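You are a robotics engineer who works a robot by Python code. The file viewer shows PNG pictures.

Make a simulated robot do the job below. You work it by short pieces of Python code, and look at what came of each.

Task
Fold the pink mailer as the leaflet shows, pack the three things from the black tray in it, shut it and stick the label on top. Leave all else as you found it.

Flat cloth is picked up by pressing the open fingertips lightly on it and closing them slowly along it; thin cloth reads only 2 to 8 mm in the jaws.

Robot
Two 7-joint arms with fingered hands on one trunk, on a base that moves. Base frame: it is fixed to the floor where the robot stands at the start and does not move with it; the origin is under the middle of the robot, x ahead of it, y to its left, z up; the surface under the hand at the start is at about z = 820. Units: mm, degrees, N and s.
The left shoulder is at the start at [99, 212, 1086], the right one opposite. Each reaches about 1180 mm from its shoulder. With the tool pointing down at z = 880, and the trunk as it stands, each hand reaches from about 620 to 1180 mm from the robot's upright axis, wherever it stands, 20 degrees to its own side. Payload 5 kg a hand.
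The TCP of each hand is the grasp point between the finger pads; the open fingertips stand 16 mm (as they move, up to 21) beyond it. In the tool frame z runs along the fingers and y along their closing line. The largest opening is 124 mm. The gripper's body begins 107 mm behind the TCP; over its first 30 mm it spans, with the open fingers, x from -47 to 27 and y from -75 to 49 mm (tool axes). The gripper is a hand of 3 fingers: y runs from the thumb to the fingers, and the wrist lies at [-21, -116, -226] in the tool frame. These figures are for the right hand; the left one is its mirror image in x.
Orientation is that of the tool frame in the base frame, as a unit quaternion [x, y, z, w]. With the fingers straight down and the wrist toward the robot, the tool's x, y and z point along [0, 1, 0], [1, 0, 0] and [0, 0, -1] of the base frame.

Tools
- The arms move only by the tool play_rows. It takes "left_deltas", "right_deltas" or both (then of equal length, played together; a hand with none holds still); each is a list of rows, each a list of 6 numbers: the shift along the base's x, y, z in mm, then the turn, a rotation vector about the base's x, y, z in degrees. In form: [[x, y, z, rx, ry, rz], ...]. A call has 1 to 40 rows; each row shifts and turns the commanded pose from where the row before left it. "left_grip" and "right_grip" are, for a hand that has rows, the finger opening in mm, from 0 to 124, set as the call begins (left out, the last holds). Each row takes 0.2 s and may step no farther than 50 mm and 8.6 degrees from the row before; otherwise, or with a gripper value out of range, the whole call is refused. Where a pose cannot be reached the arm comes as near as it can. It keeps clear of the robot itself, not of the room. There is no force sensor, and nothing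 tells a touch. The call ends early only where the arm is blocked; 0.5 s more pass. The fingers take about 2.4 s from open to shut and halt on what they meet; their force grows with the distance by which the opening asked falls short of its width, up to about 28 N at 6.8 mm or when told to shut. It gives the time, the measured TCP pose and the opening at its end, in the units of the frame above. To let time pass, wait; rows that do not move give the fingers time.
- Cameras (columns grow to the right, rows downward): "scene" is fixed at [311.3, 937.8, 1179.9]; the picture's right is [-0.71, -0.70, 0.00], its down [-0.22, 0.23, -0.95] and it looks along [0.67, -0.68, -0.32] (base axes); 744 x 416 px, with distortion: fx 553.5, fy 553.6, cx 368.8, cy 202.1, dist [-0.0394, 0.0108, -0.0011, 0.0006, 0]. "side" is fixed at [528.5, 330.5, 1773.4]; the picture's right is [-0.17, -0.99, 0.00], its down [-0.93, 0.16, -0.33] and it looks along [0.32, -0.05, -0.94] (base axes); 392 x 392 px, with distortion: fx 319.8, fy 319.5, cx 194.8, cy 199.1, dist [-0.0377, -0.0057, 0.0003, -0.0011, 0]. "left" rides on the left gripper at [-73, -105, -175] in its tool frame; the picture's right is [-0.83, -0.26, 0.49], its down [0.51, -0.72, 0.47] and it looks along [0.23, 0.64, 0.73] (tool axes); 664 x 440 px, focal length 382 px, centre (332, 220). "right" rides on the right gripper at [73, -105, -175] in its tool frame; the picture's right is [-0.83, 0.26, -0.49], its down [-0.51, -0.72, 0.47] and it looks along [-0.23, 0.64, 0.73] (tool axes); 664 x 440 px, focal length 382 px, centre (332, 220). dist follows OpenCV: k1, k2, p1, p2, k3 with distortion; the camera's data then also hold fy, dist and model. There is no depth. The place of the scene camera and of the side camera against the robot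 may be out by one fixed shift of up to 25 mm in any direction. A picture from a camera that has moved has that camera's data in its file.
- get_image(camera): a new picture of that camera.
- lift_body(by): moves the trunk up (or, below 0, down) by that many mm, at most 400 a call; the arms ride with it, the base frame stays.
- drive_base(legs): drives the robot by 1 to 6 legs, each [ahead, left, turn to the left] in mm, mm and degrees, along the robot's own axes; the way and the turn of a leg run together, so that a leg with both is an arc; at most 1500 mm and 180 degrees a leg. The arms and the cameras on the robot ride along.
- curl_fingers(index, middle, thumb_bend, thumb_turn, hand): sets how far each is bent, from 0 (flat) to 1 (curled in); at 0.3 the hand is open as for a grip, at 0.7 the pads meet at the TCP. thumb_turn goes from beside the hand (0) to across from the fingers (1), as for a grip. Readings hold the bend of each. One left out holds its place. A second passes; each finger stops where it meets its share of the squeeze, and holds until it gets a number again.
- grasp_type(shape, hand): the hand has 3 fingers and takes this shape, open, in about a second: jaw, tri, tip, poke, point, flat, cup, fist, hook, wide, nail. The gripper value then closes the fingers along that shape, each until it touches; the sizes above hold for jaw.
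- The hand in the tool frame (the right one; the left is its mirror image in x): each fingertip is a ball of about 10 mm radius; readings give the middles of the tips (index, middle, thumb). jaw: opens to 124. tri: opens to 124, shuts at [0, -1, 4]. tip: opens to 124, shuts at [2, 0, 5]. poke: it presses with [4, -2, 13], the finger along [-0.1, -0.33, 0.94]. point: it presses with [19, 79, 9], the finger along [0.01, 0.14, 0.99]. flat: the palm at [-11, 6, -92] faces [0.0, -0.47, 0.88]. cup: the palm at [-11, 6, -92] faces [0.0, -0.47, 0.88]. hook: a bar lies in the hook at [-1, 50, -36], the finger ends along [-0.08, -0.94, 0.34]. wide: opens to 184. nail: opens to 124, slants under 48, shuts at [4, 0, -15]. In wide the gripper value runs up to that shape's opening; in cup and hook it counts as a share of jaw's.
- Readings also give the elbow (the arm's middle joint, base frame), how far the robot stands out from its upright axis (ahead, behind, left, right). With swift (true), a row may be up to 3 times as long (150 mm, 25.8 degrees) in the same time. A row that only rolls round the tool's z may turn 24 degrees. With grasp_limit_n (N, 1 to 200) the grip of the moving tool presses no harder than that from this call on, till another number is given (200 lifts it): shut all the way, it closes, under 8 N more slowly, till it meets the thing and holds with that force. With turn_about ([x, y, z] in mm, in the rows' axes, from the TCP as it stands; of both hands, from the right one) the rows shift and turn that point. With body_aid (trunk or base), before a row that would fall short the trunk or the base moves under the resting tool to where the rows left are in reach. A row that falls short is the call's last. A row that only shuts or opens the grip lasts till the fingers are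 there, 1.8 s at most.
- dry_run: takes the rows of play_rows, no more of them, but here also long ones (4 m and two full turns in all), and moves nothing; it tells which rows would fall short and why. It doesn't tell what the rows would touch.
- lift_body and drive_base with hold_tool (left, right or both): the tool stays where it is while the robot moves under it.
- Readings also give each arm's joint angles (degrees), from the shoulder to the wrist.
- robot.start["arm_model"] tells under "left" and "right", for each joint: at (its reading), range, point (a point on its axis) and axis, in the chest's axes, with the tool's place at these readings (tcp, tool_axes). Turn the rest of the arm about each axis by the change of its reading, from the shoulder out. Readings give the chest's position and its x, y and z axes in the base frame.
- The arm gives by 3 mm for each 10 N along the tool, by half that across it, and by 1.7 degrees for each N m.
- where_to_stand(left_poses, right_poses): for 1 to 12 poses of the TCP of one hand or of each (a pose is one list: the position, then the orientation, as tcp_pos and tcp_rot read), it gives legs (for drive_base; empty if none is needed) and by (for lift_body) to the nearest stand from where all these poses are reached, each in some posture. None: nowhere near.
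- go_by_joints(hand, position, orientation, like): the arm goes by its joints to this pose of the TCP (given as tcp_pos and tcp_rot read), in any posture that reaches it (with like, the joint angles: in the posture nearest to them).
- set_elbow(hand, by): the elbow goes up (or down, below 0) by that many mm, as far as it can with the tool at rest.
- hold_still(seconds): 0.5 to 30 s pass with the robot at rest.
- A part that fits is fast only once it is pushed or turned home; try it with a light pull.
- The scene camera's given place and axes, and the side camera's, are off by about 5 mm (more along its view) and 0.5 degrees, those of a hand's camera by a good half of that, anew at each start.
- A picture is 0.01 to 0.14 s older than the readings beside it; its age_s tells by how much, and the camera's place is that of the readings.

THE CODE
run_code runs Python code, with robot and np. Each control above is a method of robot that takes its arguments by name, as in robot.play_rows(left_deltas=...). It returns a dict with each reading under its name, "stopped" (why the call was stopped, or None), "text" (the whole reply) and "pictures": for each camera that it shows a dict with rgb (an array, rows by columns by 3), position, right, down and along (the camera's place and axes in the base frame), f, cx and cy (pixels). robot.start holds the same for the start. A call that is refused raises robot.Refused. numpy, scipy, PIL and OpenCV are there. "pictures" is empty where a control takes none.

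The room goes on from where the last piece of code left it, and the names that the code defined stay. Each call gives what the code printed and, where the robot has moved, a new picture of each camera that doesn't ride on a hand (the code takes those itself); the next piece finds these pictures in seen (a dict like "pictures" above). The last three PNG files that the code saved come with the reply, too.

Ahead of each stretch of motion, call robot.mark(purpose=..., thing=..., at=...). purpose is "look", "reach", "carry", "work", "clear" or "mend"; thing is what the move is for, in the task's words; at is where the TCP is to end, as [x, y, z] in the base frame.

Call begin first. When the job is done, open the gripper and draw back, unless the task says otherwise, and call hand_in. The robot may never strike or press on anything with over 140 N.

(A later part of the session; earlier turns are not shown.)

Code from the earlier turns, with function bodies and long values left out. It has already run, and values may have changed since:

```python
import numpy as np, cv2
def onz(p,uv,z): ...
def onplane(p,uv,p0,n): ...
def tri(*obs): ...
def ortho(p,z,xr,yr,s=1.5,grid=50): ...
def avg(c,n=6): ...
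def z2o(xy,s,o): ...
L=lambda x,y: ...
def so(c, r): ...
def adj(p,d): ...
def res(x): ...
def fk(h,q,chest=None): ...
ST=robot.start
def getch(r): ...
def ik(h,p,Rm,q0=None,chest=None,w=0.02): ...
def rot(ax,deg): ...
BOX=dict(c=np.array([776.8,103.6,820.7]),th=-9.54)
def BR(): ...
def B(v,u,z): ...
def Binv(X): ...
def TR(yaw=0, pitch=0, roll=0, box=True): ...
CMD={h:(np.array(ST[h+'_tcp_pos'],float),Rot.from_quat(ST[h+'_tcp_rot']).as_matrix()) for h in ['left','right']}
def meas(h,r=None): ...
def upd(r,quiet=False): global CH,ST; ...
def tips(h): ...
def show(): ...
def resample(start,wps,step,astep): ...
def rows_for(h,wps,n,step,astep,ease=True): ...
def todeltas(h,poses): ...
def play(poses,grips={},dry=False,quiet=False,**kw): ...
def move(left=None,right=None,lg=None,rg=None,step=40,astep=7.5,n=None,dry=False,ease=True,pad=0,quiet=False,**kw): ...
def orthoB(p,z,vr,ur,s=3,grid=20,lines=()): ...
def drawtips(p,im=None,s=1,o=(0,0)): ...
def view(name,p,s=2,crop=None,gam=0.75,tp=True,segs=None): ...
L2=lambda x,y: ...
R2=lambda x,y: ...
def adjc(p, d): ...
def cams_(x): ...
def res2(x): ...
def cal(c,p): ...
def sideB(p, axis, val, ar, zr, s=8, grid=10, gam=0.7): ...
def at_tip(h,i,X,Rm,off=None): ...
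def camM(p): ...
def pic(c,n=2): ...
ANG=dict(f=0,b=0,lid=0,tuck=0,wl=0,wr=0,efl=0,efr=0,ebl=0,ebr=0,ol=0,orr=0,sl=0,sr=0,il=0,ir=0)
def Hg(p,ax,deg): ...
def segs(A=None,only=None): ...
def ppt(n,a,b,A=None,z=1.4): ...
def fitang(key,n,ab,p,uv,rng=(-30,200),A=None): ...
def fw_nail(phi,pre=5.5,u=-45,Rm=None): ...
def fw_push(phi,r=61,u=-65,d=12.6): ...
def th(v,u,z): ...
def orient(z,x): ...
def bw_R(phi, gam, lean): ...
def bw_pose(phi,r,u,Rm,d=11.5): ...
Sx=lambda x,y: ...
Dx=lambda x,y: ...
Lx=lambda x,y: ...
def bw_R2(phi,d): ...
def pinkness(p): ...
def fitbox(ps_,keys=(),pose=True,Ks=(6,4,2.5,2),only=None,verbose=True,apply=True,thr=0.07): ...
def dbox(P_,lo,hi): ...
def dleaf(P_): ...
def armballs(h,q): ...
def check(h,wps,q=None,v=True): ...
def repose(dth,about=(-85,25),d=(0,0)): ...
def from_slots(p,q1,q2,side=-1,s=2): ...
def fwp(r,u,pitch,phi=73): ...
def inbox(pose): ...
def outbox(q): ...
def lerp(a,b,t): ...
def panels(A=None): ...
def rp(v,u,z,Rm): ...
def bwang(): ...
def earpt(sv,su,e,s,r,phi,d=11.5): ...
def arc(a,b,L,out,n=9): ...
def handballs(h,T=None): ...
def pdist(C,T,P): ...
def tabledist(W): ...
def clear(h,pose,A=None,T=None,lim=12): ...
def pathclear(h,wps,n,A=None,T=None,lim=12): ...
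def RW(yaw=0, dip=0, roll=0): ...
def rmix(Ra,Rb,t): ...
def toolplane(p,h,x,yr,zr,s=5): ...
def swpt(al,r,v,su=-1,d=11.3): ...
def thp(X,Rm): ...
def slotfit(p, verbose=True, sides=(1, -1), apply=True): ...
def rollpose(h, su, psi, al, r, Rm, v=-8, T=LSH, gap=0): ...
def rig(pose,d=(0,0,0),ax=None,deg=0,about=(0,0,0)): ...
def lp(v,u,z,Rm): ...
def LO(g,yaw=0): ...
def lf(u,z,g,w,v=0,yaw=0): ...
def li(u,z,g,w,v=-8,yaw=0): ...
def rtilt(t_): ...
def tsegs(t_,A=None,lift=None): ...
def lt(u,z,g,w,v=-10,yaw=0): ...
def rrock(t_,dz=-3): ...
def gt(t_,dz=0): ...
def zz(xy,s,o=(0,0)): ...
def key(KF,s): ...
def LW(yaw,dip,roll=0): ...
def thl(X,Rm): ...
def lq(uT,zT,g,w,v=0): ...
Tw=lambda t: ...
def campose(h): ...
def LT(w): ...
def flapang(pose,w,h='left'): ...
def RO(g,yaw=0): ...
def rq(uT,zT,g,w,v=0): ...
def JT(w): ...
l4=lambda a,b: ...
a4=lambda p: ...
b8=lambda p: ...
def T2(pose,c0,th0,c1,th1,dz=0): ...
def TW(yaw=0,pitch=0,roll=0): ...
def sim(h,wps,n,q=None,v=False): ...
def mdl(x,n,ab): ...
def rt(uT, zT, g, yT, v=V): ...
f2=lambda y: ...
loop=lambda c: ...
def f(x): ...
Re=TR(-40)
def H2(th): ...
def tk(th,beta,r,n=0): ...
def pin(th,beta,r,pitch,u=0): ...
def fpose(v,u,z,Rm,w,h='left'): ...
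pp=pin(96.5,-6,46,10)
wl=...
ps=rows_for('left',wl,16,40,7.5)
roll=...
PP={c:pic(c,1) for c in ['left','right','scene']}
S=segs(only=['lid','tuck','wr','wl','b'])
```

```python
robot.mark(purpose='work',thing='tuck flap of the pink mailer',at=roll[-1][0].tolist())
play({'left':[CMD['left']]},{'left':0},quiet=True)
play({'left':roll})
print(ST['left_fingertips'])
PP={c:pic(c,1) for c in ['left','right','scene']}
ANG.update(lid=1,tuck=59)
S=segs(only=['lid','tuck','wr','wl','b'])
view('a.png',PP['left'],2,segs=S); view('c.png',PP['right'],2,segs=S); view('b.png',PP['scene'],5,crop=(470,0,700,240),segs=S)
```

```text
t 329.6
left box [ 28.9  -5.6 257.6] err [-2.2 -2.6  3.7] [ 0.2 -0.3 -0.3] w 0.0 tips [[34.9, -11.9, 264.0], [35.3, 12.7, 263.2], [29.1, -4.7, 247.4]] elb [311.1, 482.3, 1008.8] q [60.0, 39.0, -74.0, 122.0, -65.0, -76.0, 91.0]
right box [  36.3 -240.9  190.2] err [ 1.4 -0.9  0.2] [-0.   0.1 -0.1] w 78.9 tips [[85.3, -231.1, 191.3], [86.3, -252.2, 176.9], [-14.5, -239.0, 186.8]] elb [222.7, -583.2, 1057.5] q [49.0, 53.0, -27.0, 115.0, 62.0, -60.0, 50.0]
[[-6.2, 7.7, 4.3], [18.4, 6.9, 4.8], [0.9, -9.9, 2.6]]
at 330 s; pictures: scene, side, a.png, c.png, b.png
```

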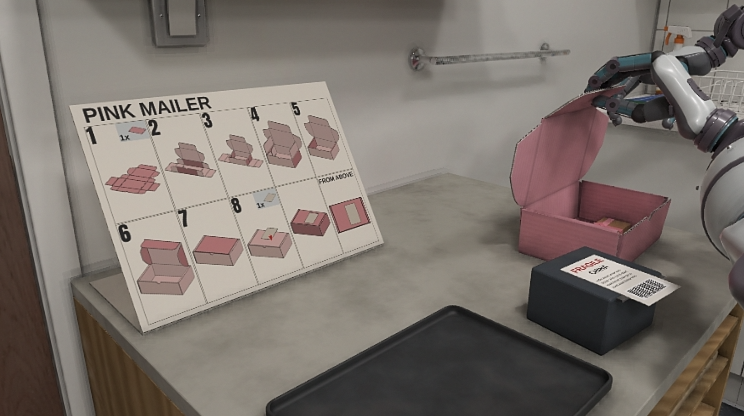

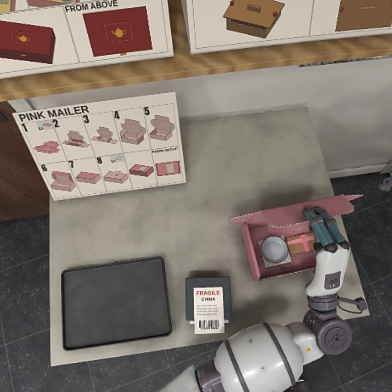

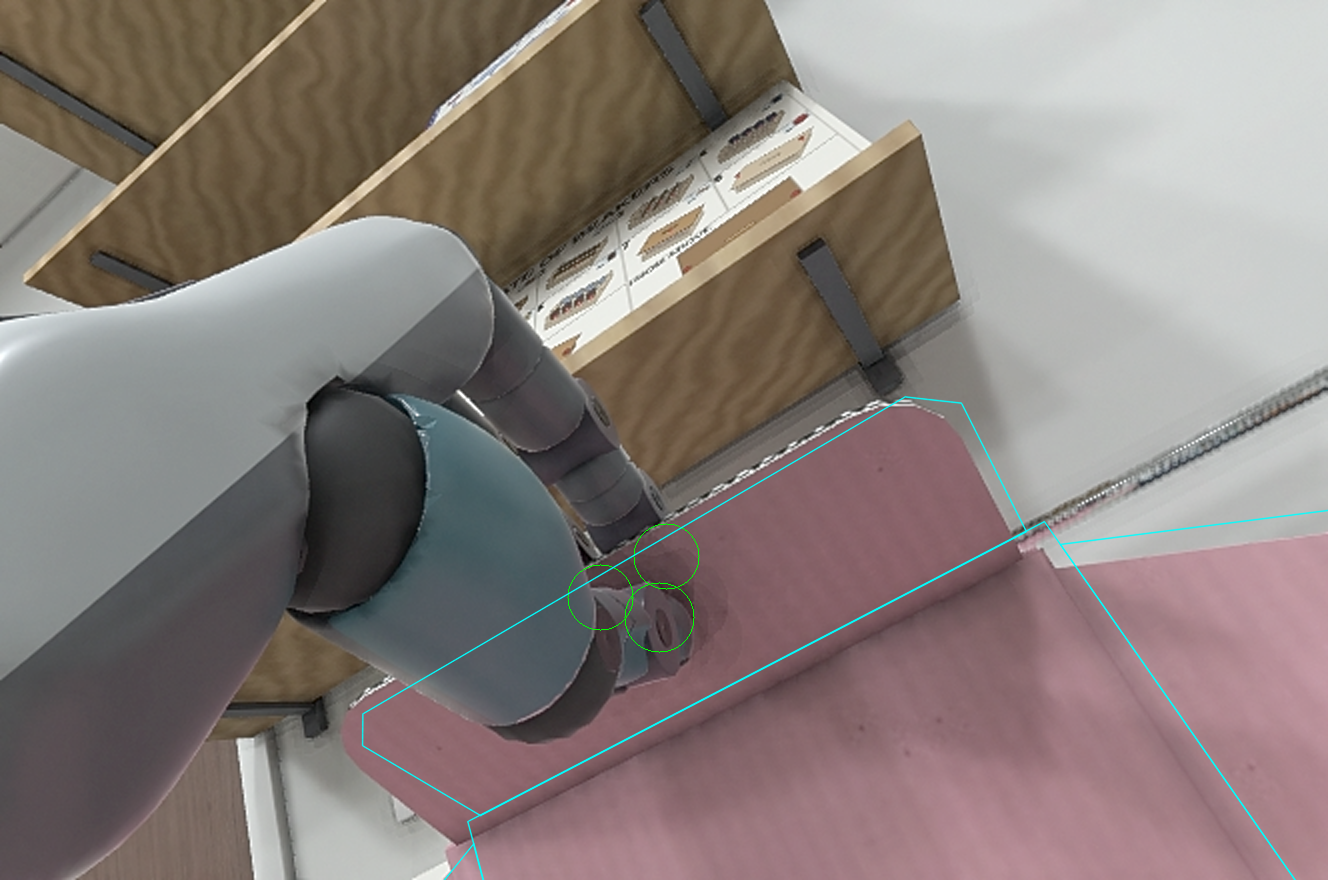

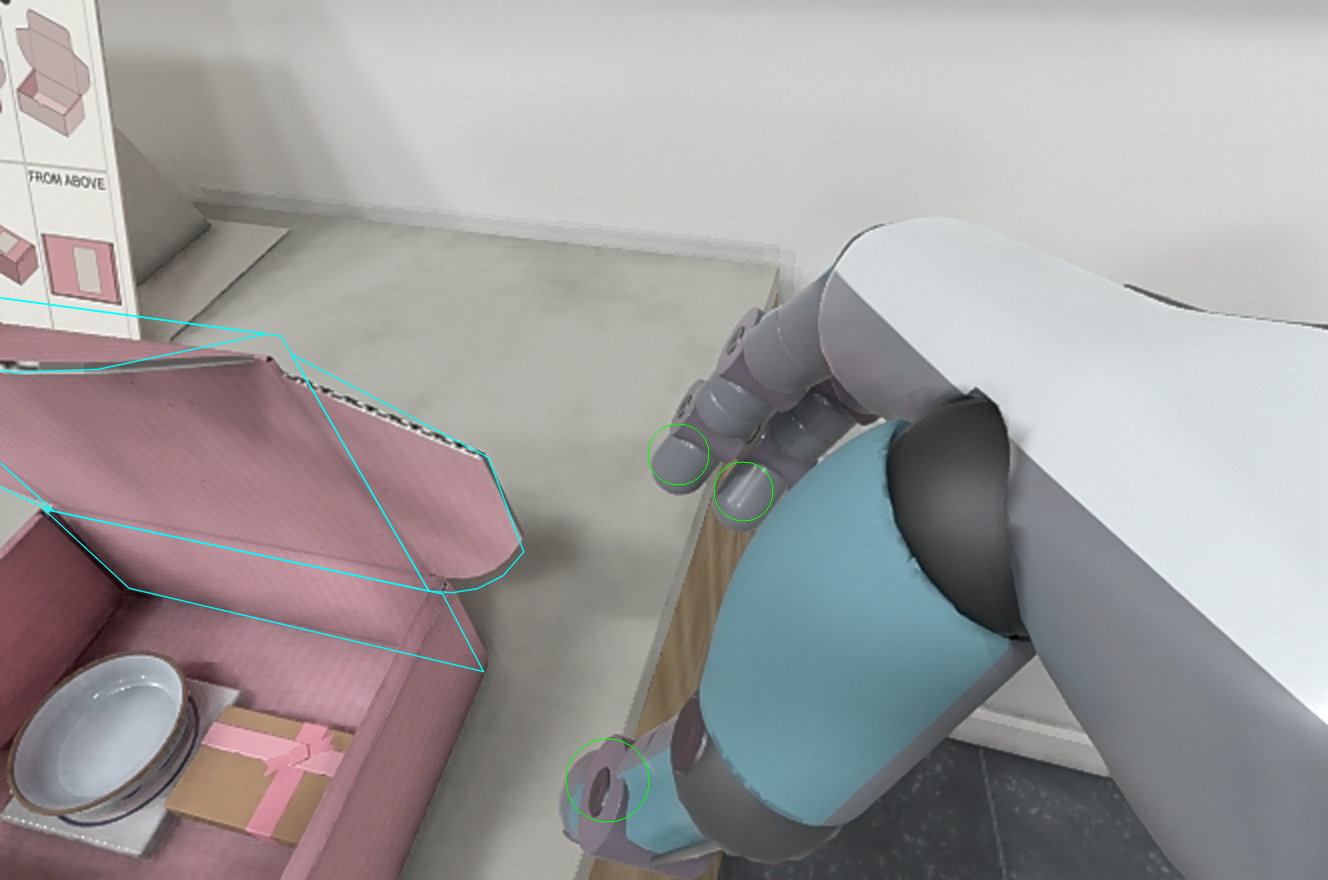

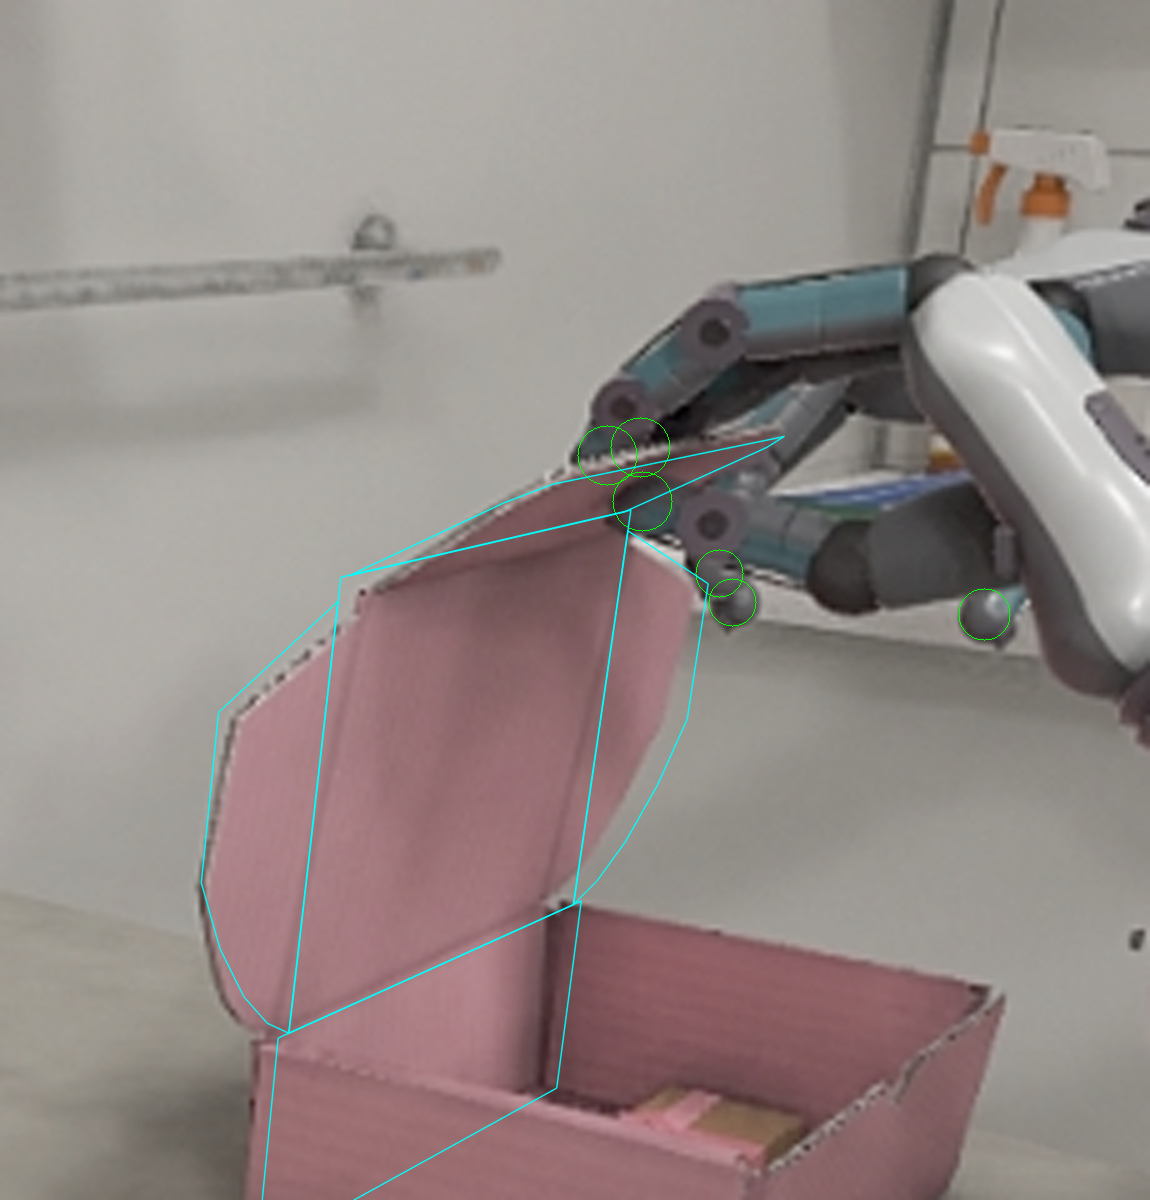

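```python
import inspect
show()
PP={c:pic(c) for c in ['left','right','scene','side']}
view('a.png',PP['right'],2,segs=segs())
view('b.png',PP['scene'],4,crop=(250,40,560,260),segs=segs())
view('c.png',PP['left'],2,segs=segs())
```

```text
t 329.6
left box [ 28.9  -5.6 257.6] err [-2.2 -2.6  3.7] [ 0.2 -0.3 -0.3] w 0.0 tips [[34.9, -11.9, 264.0], [35.3, 12.7, 263.2], [29.1, -4.7, 247.4]] elb [311.1, 482.3, 1008.8] q [60.0, 39.0, -74.0, 122.0, -65.0, -76.0, 91.0]
right box [  36.3 -240.9  190.2] err [ 1.4 -0.9  0.2] [-0.   0.1 -0.1] w 78.9 tips [[85.3, -231.1, 191.3], [86.3, -252.2, 176.9], [-14.5, -239.0, 186.8]] elb [222.7, -583.2, 1057.5] q [49.0, 53.0, -27.0, 115.0, 62.0, -60.0, 50.0]
at 330 s; pictures: a.png, b.png, c.png
```

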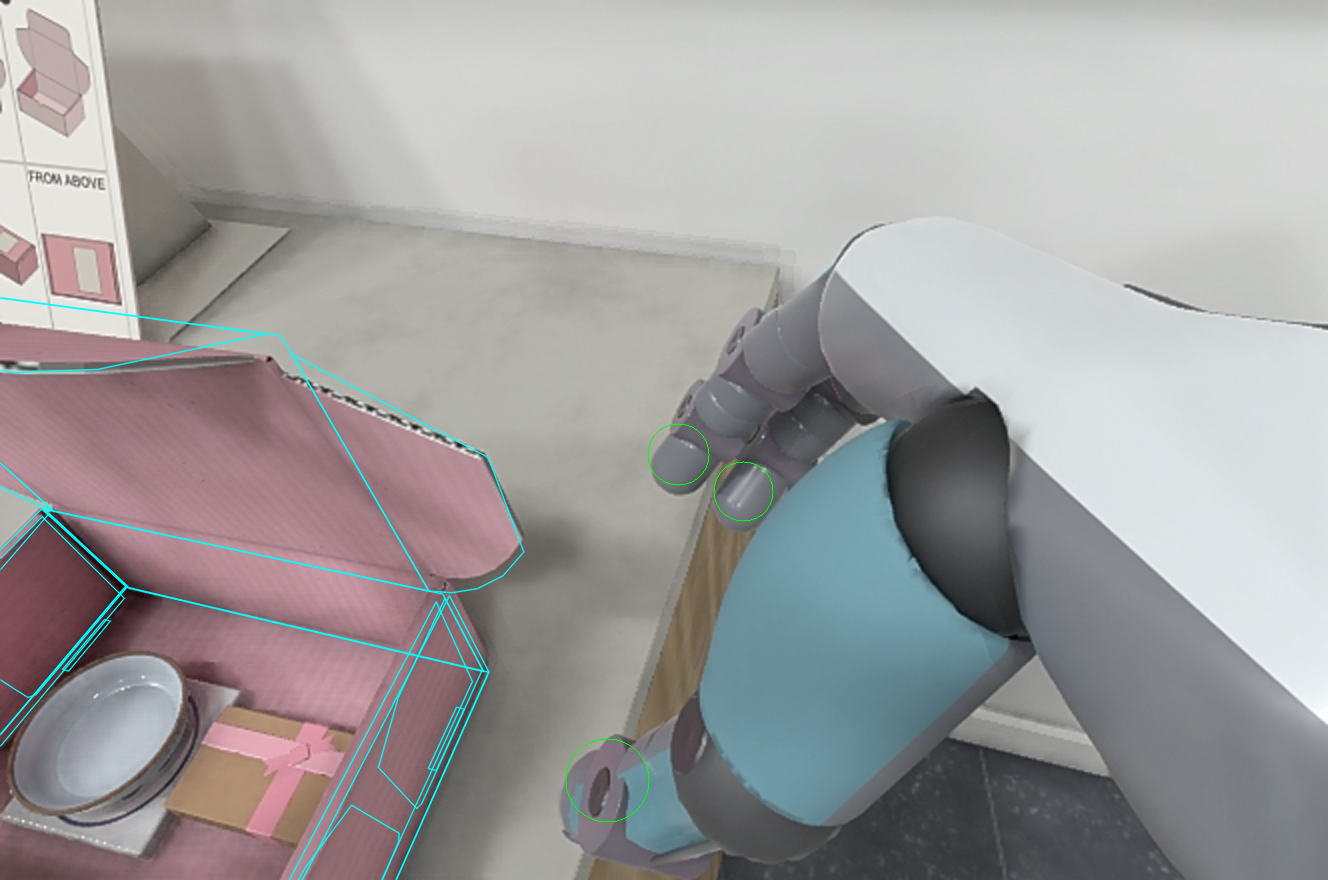

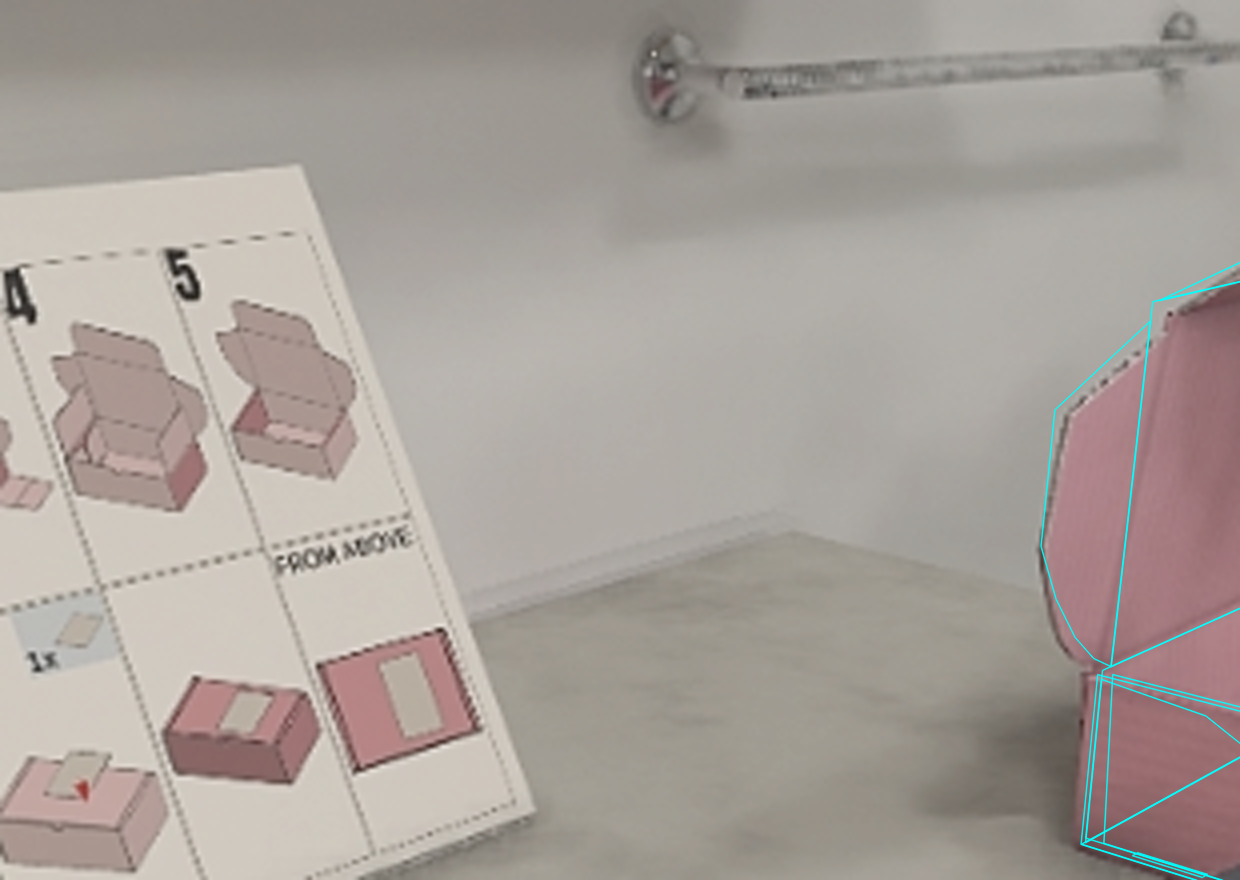

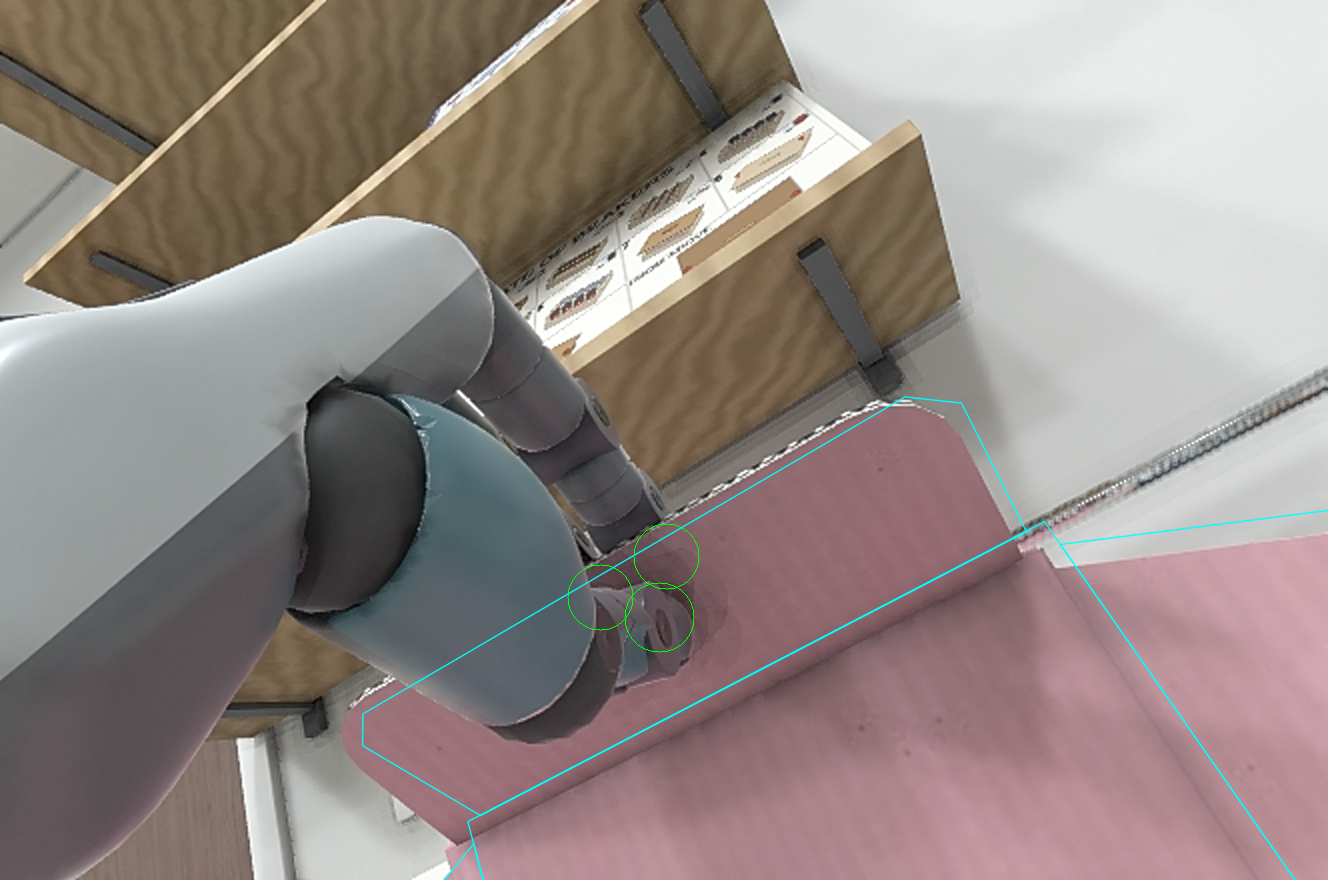

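```python
sv=(BOX['c'].copy(),BOX['th'],dict(ANG))
x=fitbox([PP['right'],PP['scene'],PP['left'],PP['side']],keys=['lid','tuck','wr','wl'],only=['lid','tuck','wr','wl','ol','or','f','b'],apply=True)
print(BOX,ANG)
view('a.png',PP['right'],3,crop=(0,120,330,440),segs=segs())
view('b.png',PP['scene'],4,crop=(470,60,744,340),segs=segs())
view('c.png',PP['side'],5,crop=(180,80,380,280),segs=segs())
```

```text
fit d [3.6  5.79 0.63] {'lid': 3.6, 'tuck': 53.2, 'wr': 4.2, 'wl': 3.2} n 461 med 0.81
{'c': array([658.48,  48.07, 820.  ]), 'th': np.float64(0.7164834314978344)} {'f': np.float64(85.14157672139133), 'b': 90, 'lid': np.float64(3.6215548836646545), 'tuck': np.float64(53.17392708573576), 'wl': np.float64(3.159831343660027), 'wr': np.float64(4.209349286582999), 'efl': 90, 'efr': 90, 'ebl': 90, 'ebr': 90, 'ol': 90, 'orr': 90, 'sl': 90, 'sr': 90, 'il': 89, 'ir': 89, 't': 0}
at 330 s; pictures: a.png, b.png, c.png
```

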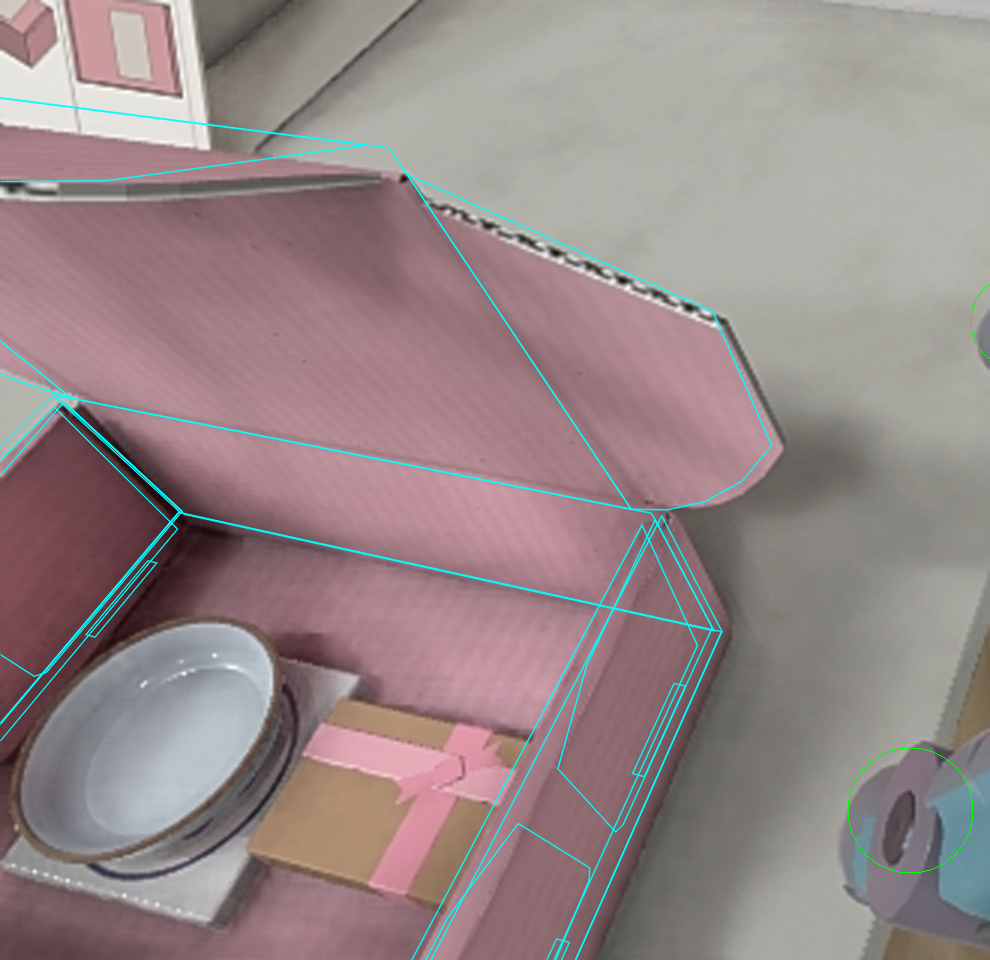

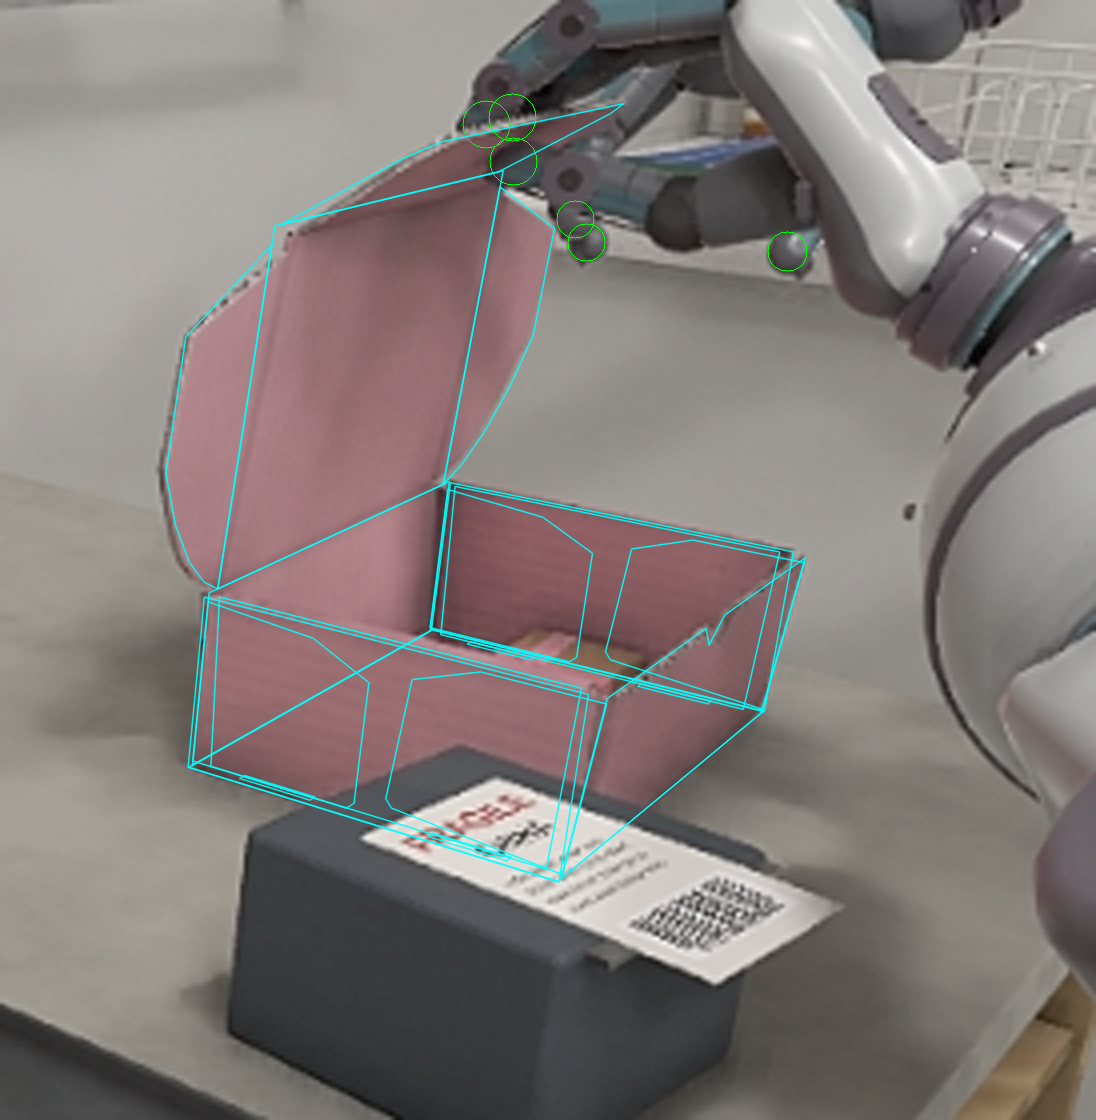

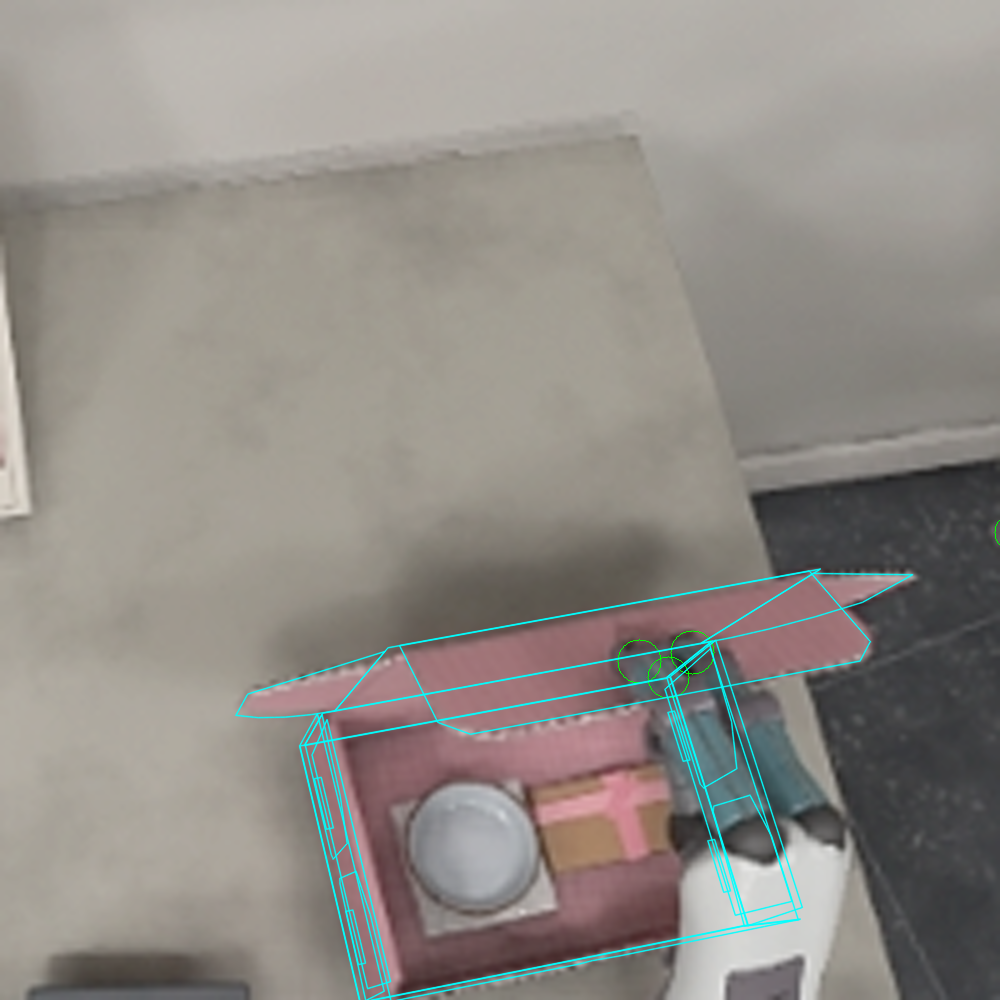

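```python
view('a.png',PP['right'],8,crop=(100,150,180,210),tp=False)
view('b.png',PP['left'],8,crop=(480,240,560,300),tp=False)
view('c.png',PP['left'],8,crop=(190,380,270,440),tp=False)
```

```text
at 330 s; pictures: a.png, b.png, c.png
```

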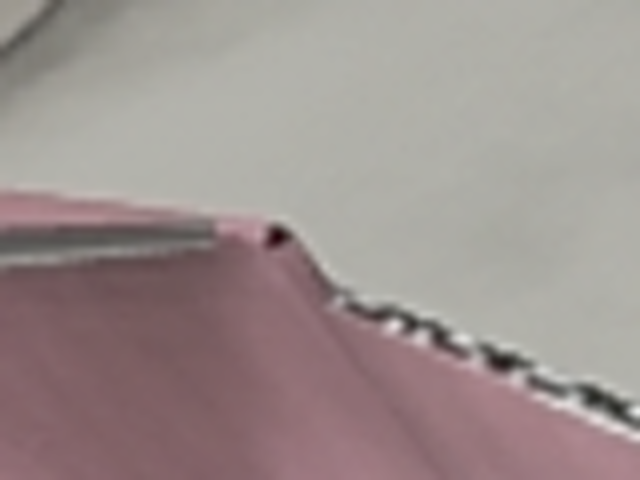

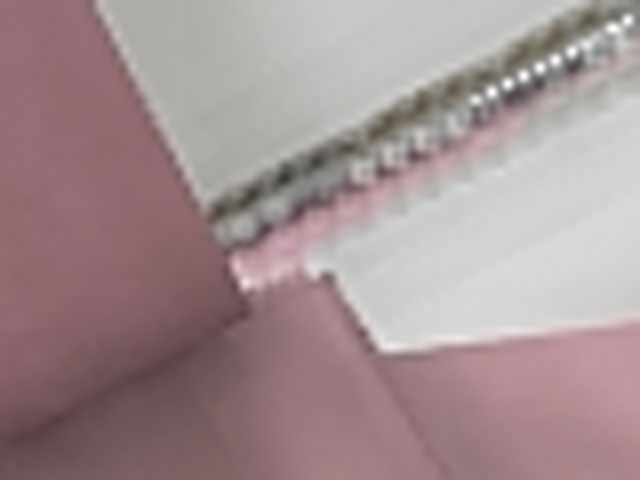

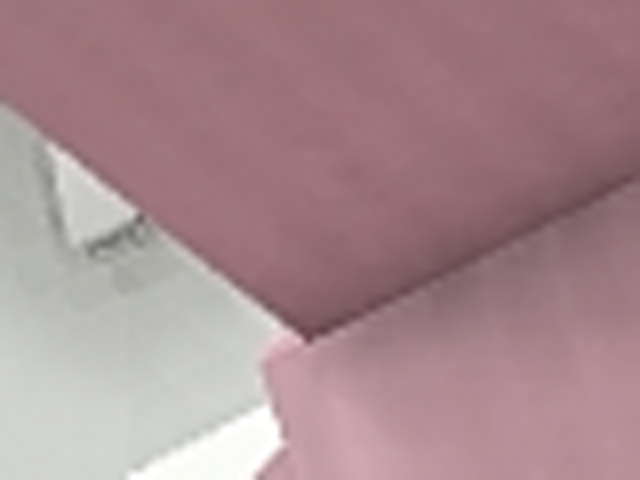

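```python
R_,L_,S_=PP['right'],PP['left'],PP['scene']
for nm,obs in [('lid R corner',[(R_,zz((282,236),8,(100,150))),(L_,zz((328,274),8,(480,240)))]),
 ('wing R start',[(R_,zz((336,302),8,(100,150))),(L_,zz((378,352),8,(480,240)))]),
 ('tuck R root',[(R_,zz((215,238),8,(100,150))),(L_,zz((248,310),8,(480,240)))]),
 ('lid L corner',[(S_,zz((285,234),4,(470,60))),(L_,zz((264,360),8,(190,380)))]),
 ('wing L start',[(S_,zz((272,254),4,(470,60))),(L_,zz((284,445),8,(190,380)))]),
 ]:
    X,e=tri(*obs); print(nm,Binv(X).round(1),np.round(e,1))
print(ppt('lid',306.6,109),ppt('lid',299,109))
```

```text
lid R corner [  66.6 -110.4  222.8] [0.3 0.2]
wing R start [  67.1 -110.8  216.1] [1.7 1.9]
tuck R root [  65.7 -104.6  222.8] [0.8 0.8]
lid L corner [ 64.5 107.3 224.8] [1.  2.4]
wing L start [ 67.7 110.  217.6] [0.5 1.3]
[ 68.22 109.   229.48] [ 68.7 109.  221.9]
at 330 s; pictures: none, as the robot has not moved
```

```python
HH=np.array([65.5,224.5])
def tk2(beta,r,n=11,H=None):
    H=HH if H is None else H; b=np.radians(beta); return H+r*np.array([-np.sin(b),np.cos(b)])+n*np.array([np.cos(b),np.sin(b)])
print(Binv(tips('left')).round(1), Binv(CMD['left'][0]+CMD['left'][1]@[-8.7,10,4.6]).round(1))
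rows=[]
for w,be,pit in [(9,54,76),(19,58,75),(29,66,74),(36,78,73),(36,91,72),(36,104,72),(36,116,72),(36,125,72)]:
    r=51-(be-52)*0.165; F=tk2(be,r); ps=fpose(F[0],-16.5,F[1],TR(0,pit),w); rows.append(ps)
    print(w,be,F.round(1),Binv(ps[0]).round(1),clear('left',ps,{'tuck':be-4},JT(w),14))
check('left',rows[::2]+rows[-1:])
play({'left':rows},dry=True)
```

```text
[[ 31.1 -18.  264. ]
 [ 31.8   6.6 263.2]
 [ 25.4 -10.7 247.4]] [ 34.2 -17.9 262.5]
9 54 [ 31.  263.2] [ 23.   -7.8 250.2] {'tuck': ('ix8', -6)}
19 58 [ 28.9 260.3] [ 19.4  -7.8 242.7] {'tuck': ('ix8', -6)}
29 66 [ 25.5 254.4] [ 14.3  -7.8 232.1] {'tuck': ('md8', -6)}
36 78 [ 22.1 245. ] [  9.5  -7.8 219.5] {'tuck': ('ix8', -5)}
36 91 [ 20.7 234.7] [  7.7  -7.8 209.5] {'tuck': ('ix8', -5)}
36 104 [ 21.7 224.9] [  8.7  -7.8 199.7] {'tuck': ('ix8', -4)}
36 116 [ 24.3 216.7] [ 11.3  -7.8 191.5] {'tuck': ('ix8', -3)}
36 125 [ 27.3 211.2] [ 14.3  -7.8 186. ] {'tuck': ('ix8', -2)}
[ 23.  -8. 250.] [ 59.  39. -75. 122. -65. -77.  91.] err 0.0 elb [ 306.  483. 1006.] {}
[ 14.  -8. 232.] [ 58.  39. -75. 123. -65. -77.  91.] err 0.0 elb [ 299.  484. 1001.] {}
[  8.  -8. 210.] [ 57.  39. -76. 122. -65. -78.  92.] err 0.0 elb [292. 484. 995.] {}
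[ 11.  -8. 191.] [ 56.  38. -76. 120. -66. -77.  94.] err 0.0 elb [289. 481. 991.] {}
[ 14.  -8. 186.] [ 56.  38. -76. 119. -66. -77.  94.] err 0.0 elb [289. 480. 990.] {'label': (38, 4)}
every row is in reach
left fingertips at the last pose, as now bent (base frame): [[679.0, 33.0, 1011.0], [679.0, 58.0, 1010.0], [671.0, 40.0, 995.0]]
at 330 s; pictures: scene, side
```

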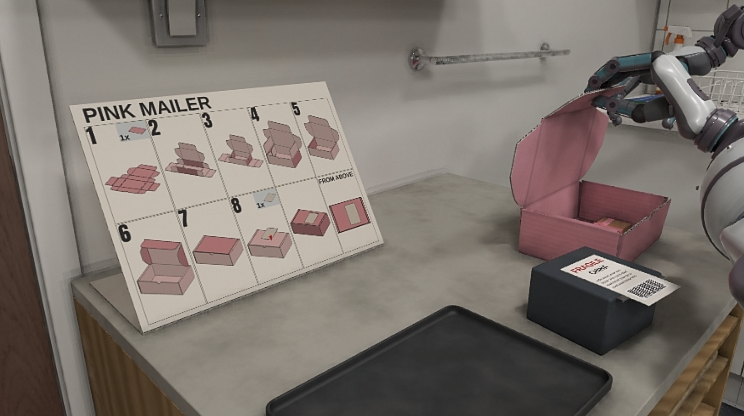

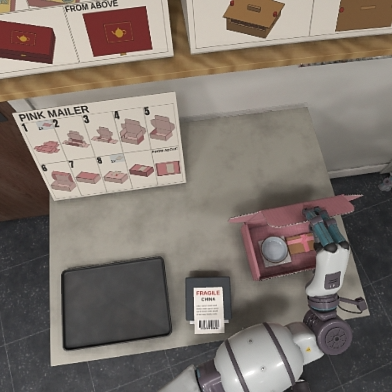

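```python
rows=[]
for w,be,pit in [(3,52,76),(14,55,75),(25,63,74),(36,76,73),(36,90,72),(36,103,72),(36,115,72),(36,124,72)]:
    r=51-(be-52)*0.165; F=tk2(be,r,12); rows.append(fpose(F[0],-16.5,F[1],TR(0,pit),w))
robot.mark(purpose='work',thing='tuck flap of the pink mailer',at=rows[-1][0].tolist())
play({'left':rows},{'left':36})
PP={c:pic(c) for c in ['left','right','scene']}
A={'tuck':120}
view('a.png',PP['right'],3,crop=(0,120,330,440),segs=segs(A))
view('b.png',PP['scene'],4,crop=(470,60,744,340),segs=segs(A))
view('c.png',PP['left'],2,segs=segs(A))
```

```text
t 331.7
left box [ 11.5  -8.8 189. ] err [-1.8 -1.   1.6] [-0.2 -0.2 -0.3] w 38.1 tips [[25.4, -18.2, 215.5], [25.0, 3.0, 214.5], [6.3, -8.3, 160.0]] elb [286.1, 482.4, 986.3] q [55.0, 38.0, -76.0, 120.0, -67.0, -77.0, 94.0]
right box [  30.1 -247.4  189.6] err [ 1.5 -1.2 -0.4] [-0.   0.1 -0.1] w 78.9 tips [[79.2, -238.1, 190.7], [80.0, -259.1, 176.3], [-20.6, -244.9, 186.2]] elb [222.7, -583.2, 1057.5] q [49.0, 53.0, -27.0, 115.0, 62.0, -60.0, 50.0]
at 332 s; pictures: scene, side, a.png, b.png, c.png
```

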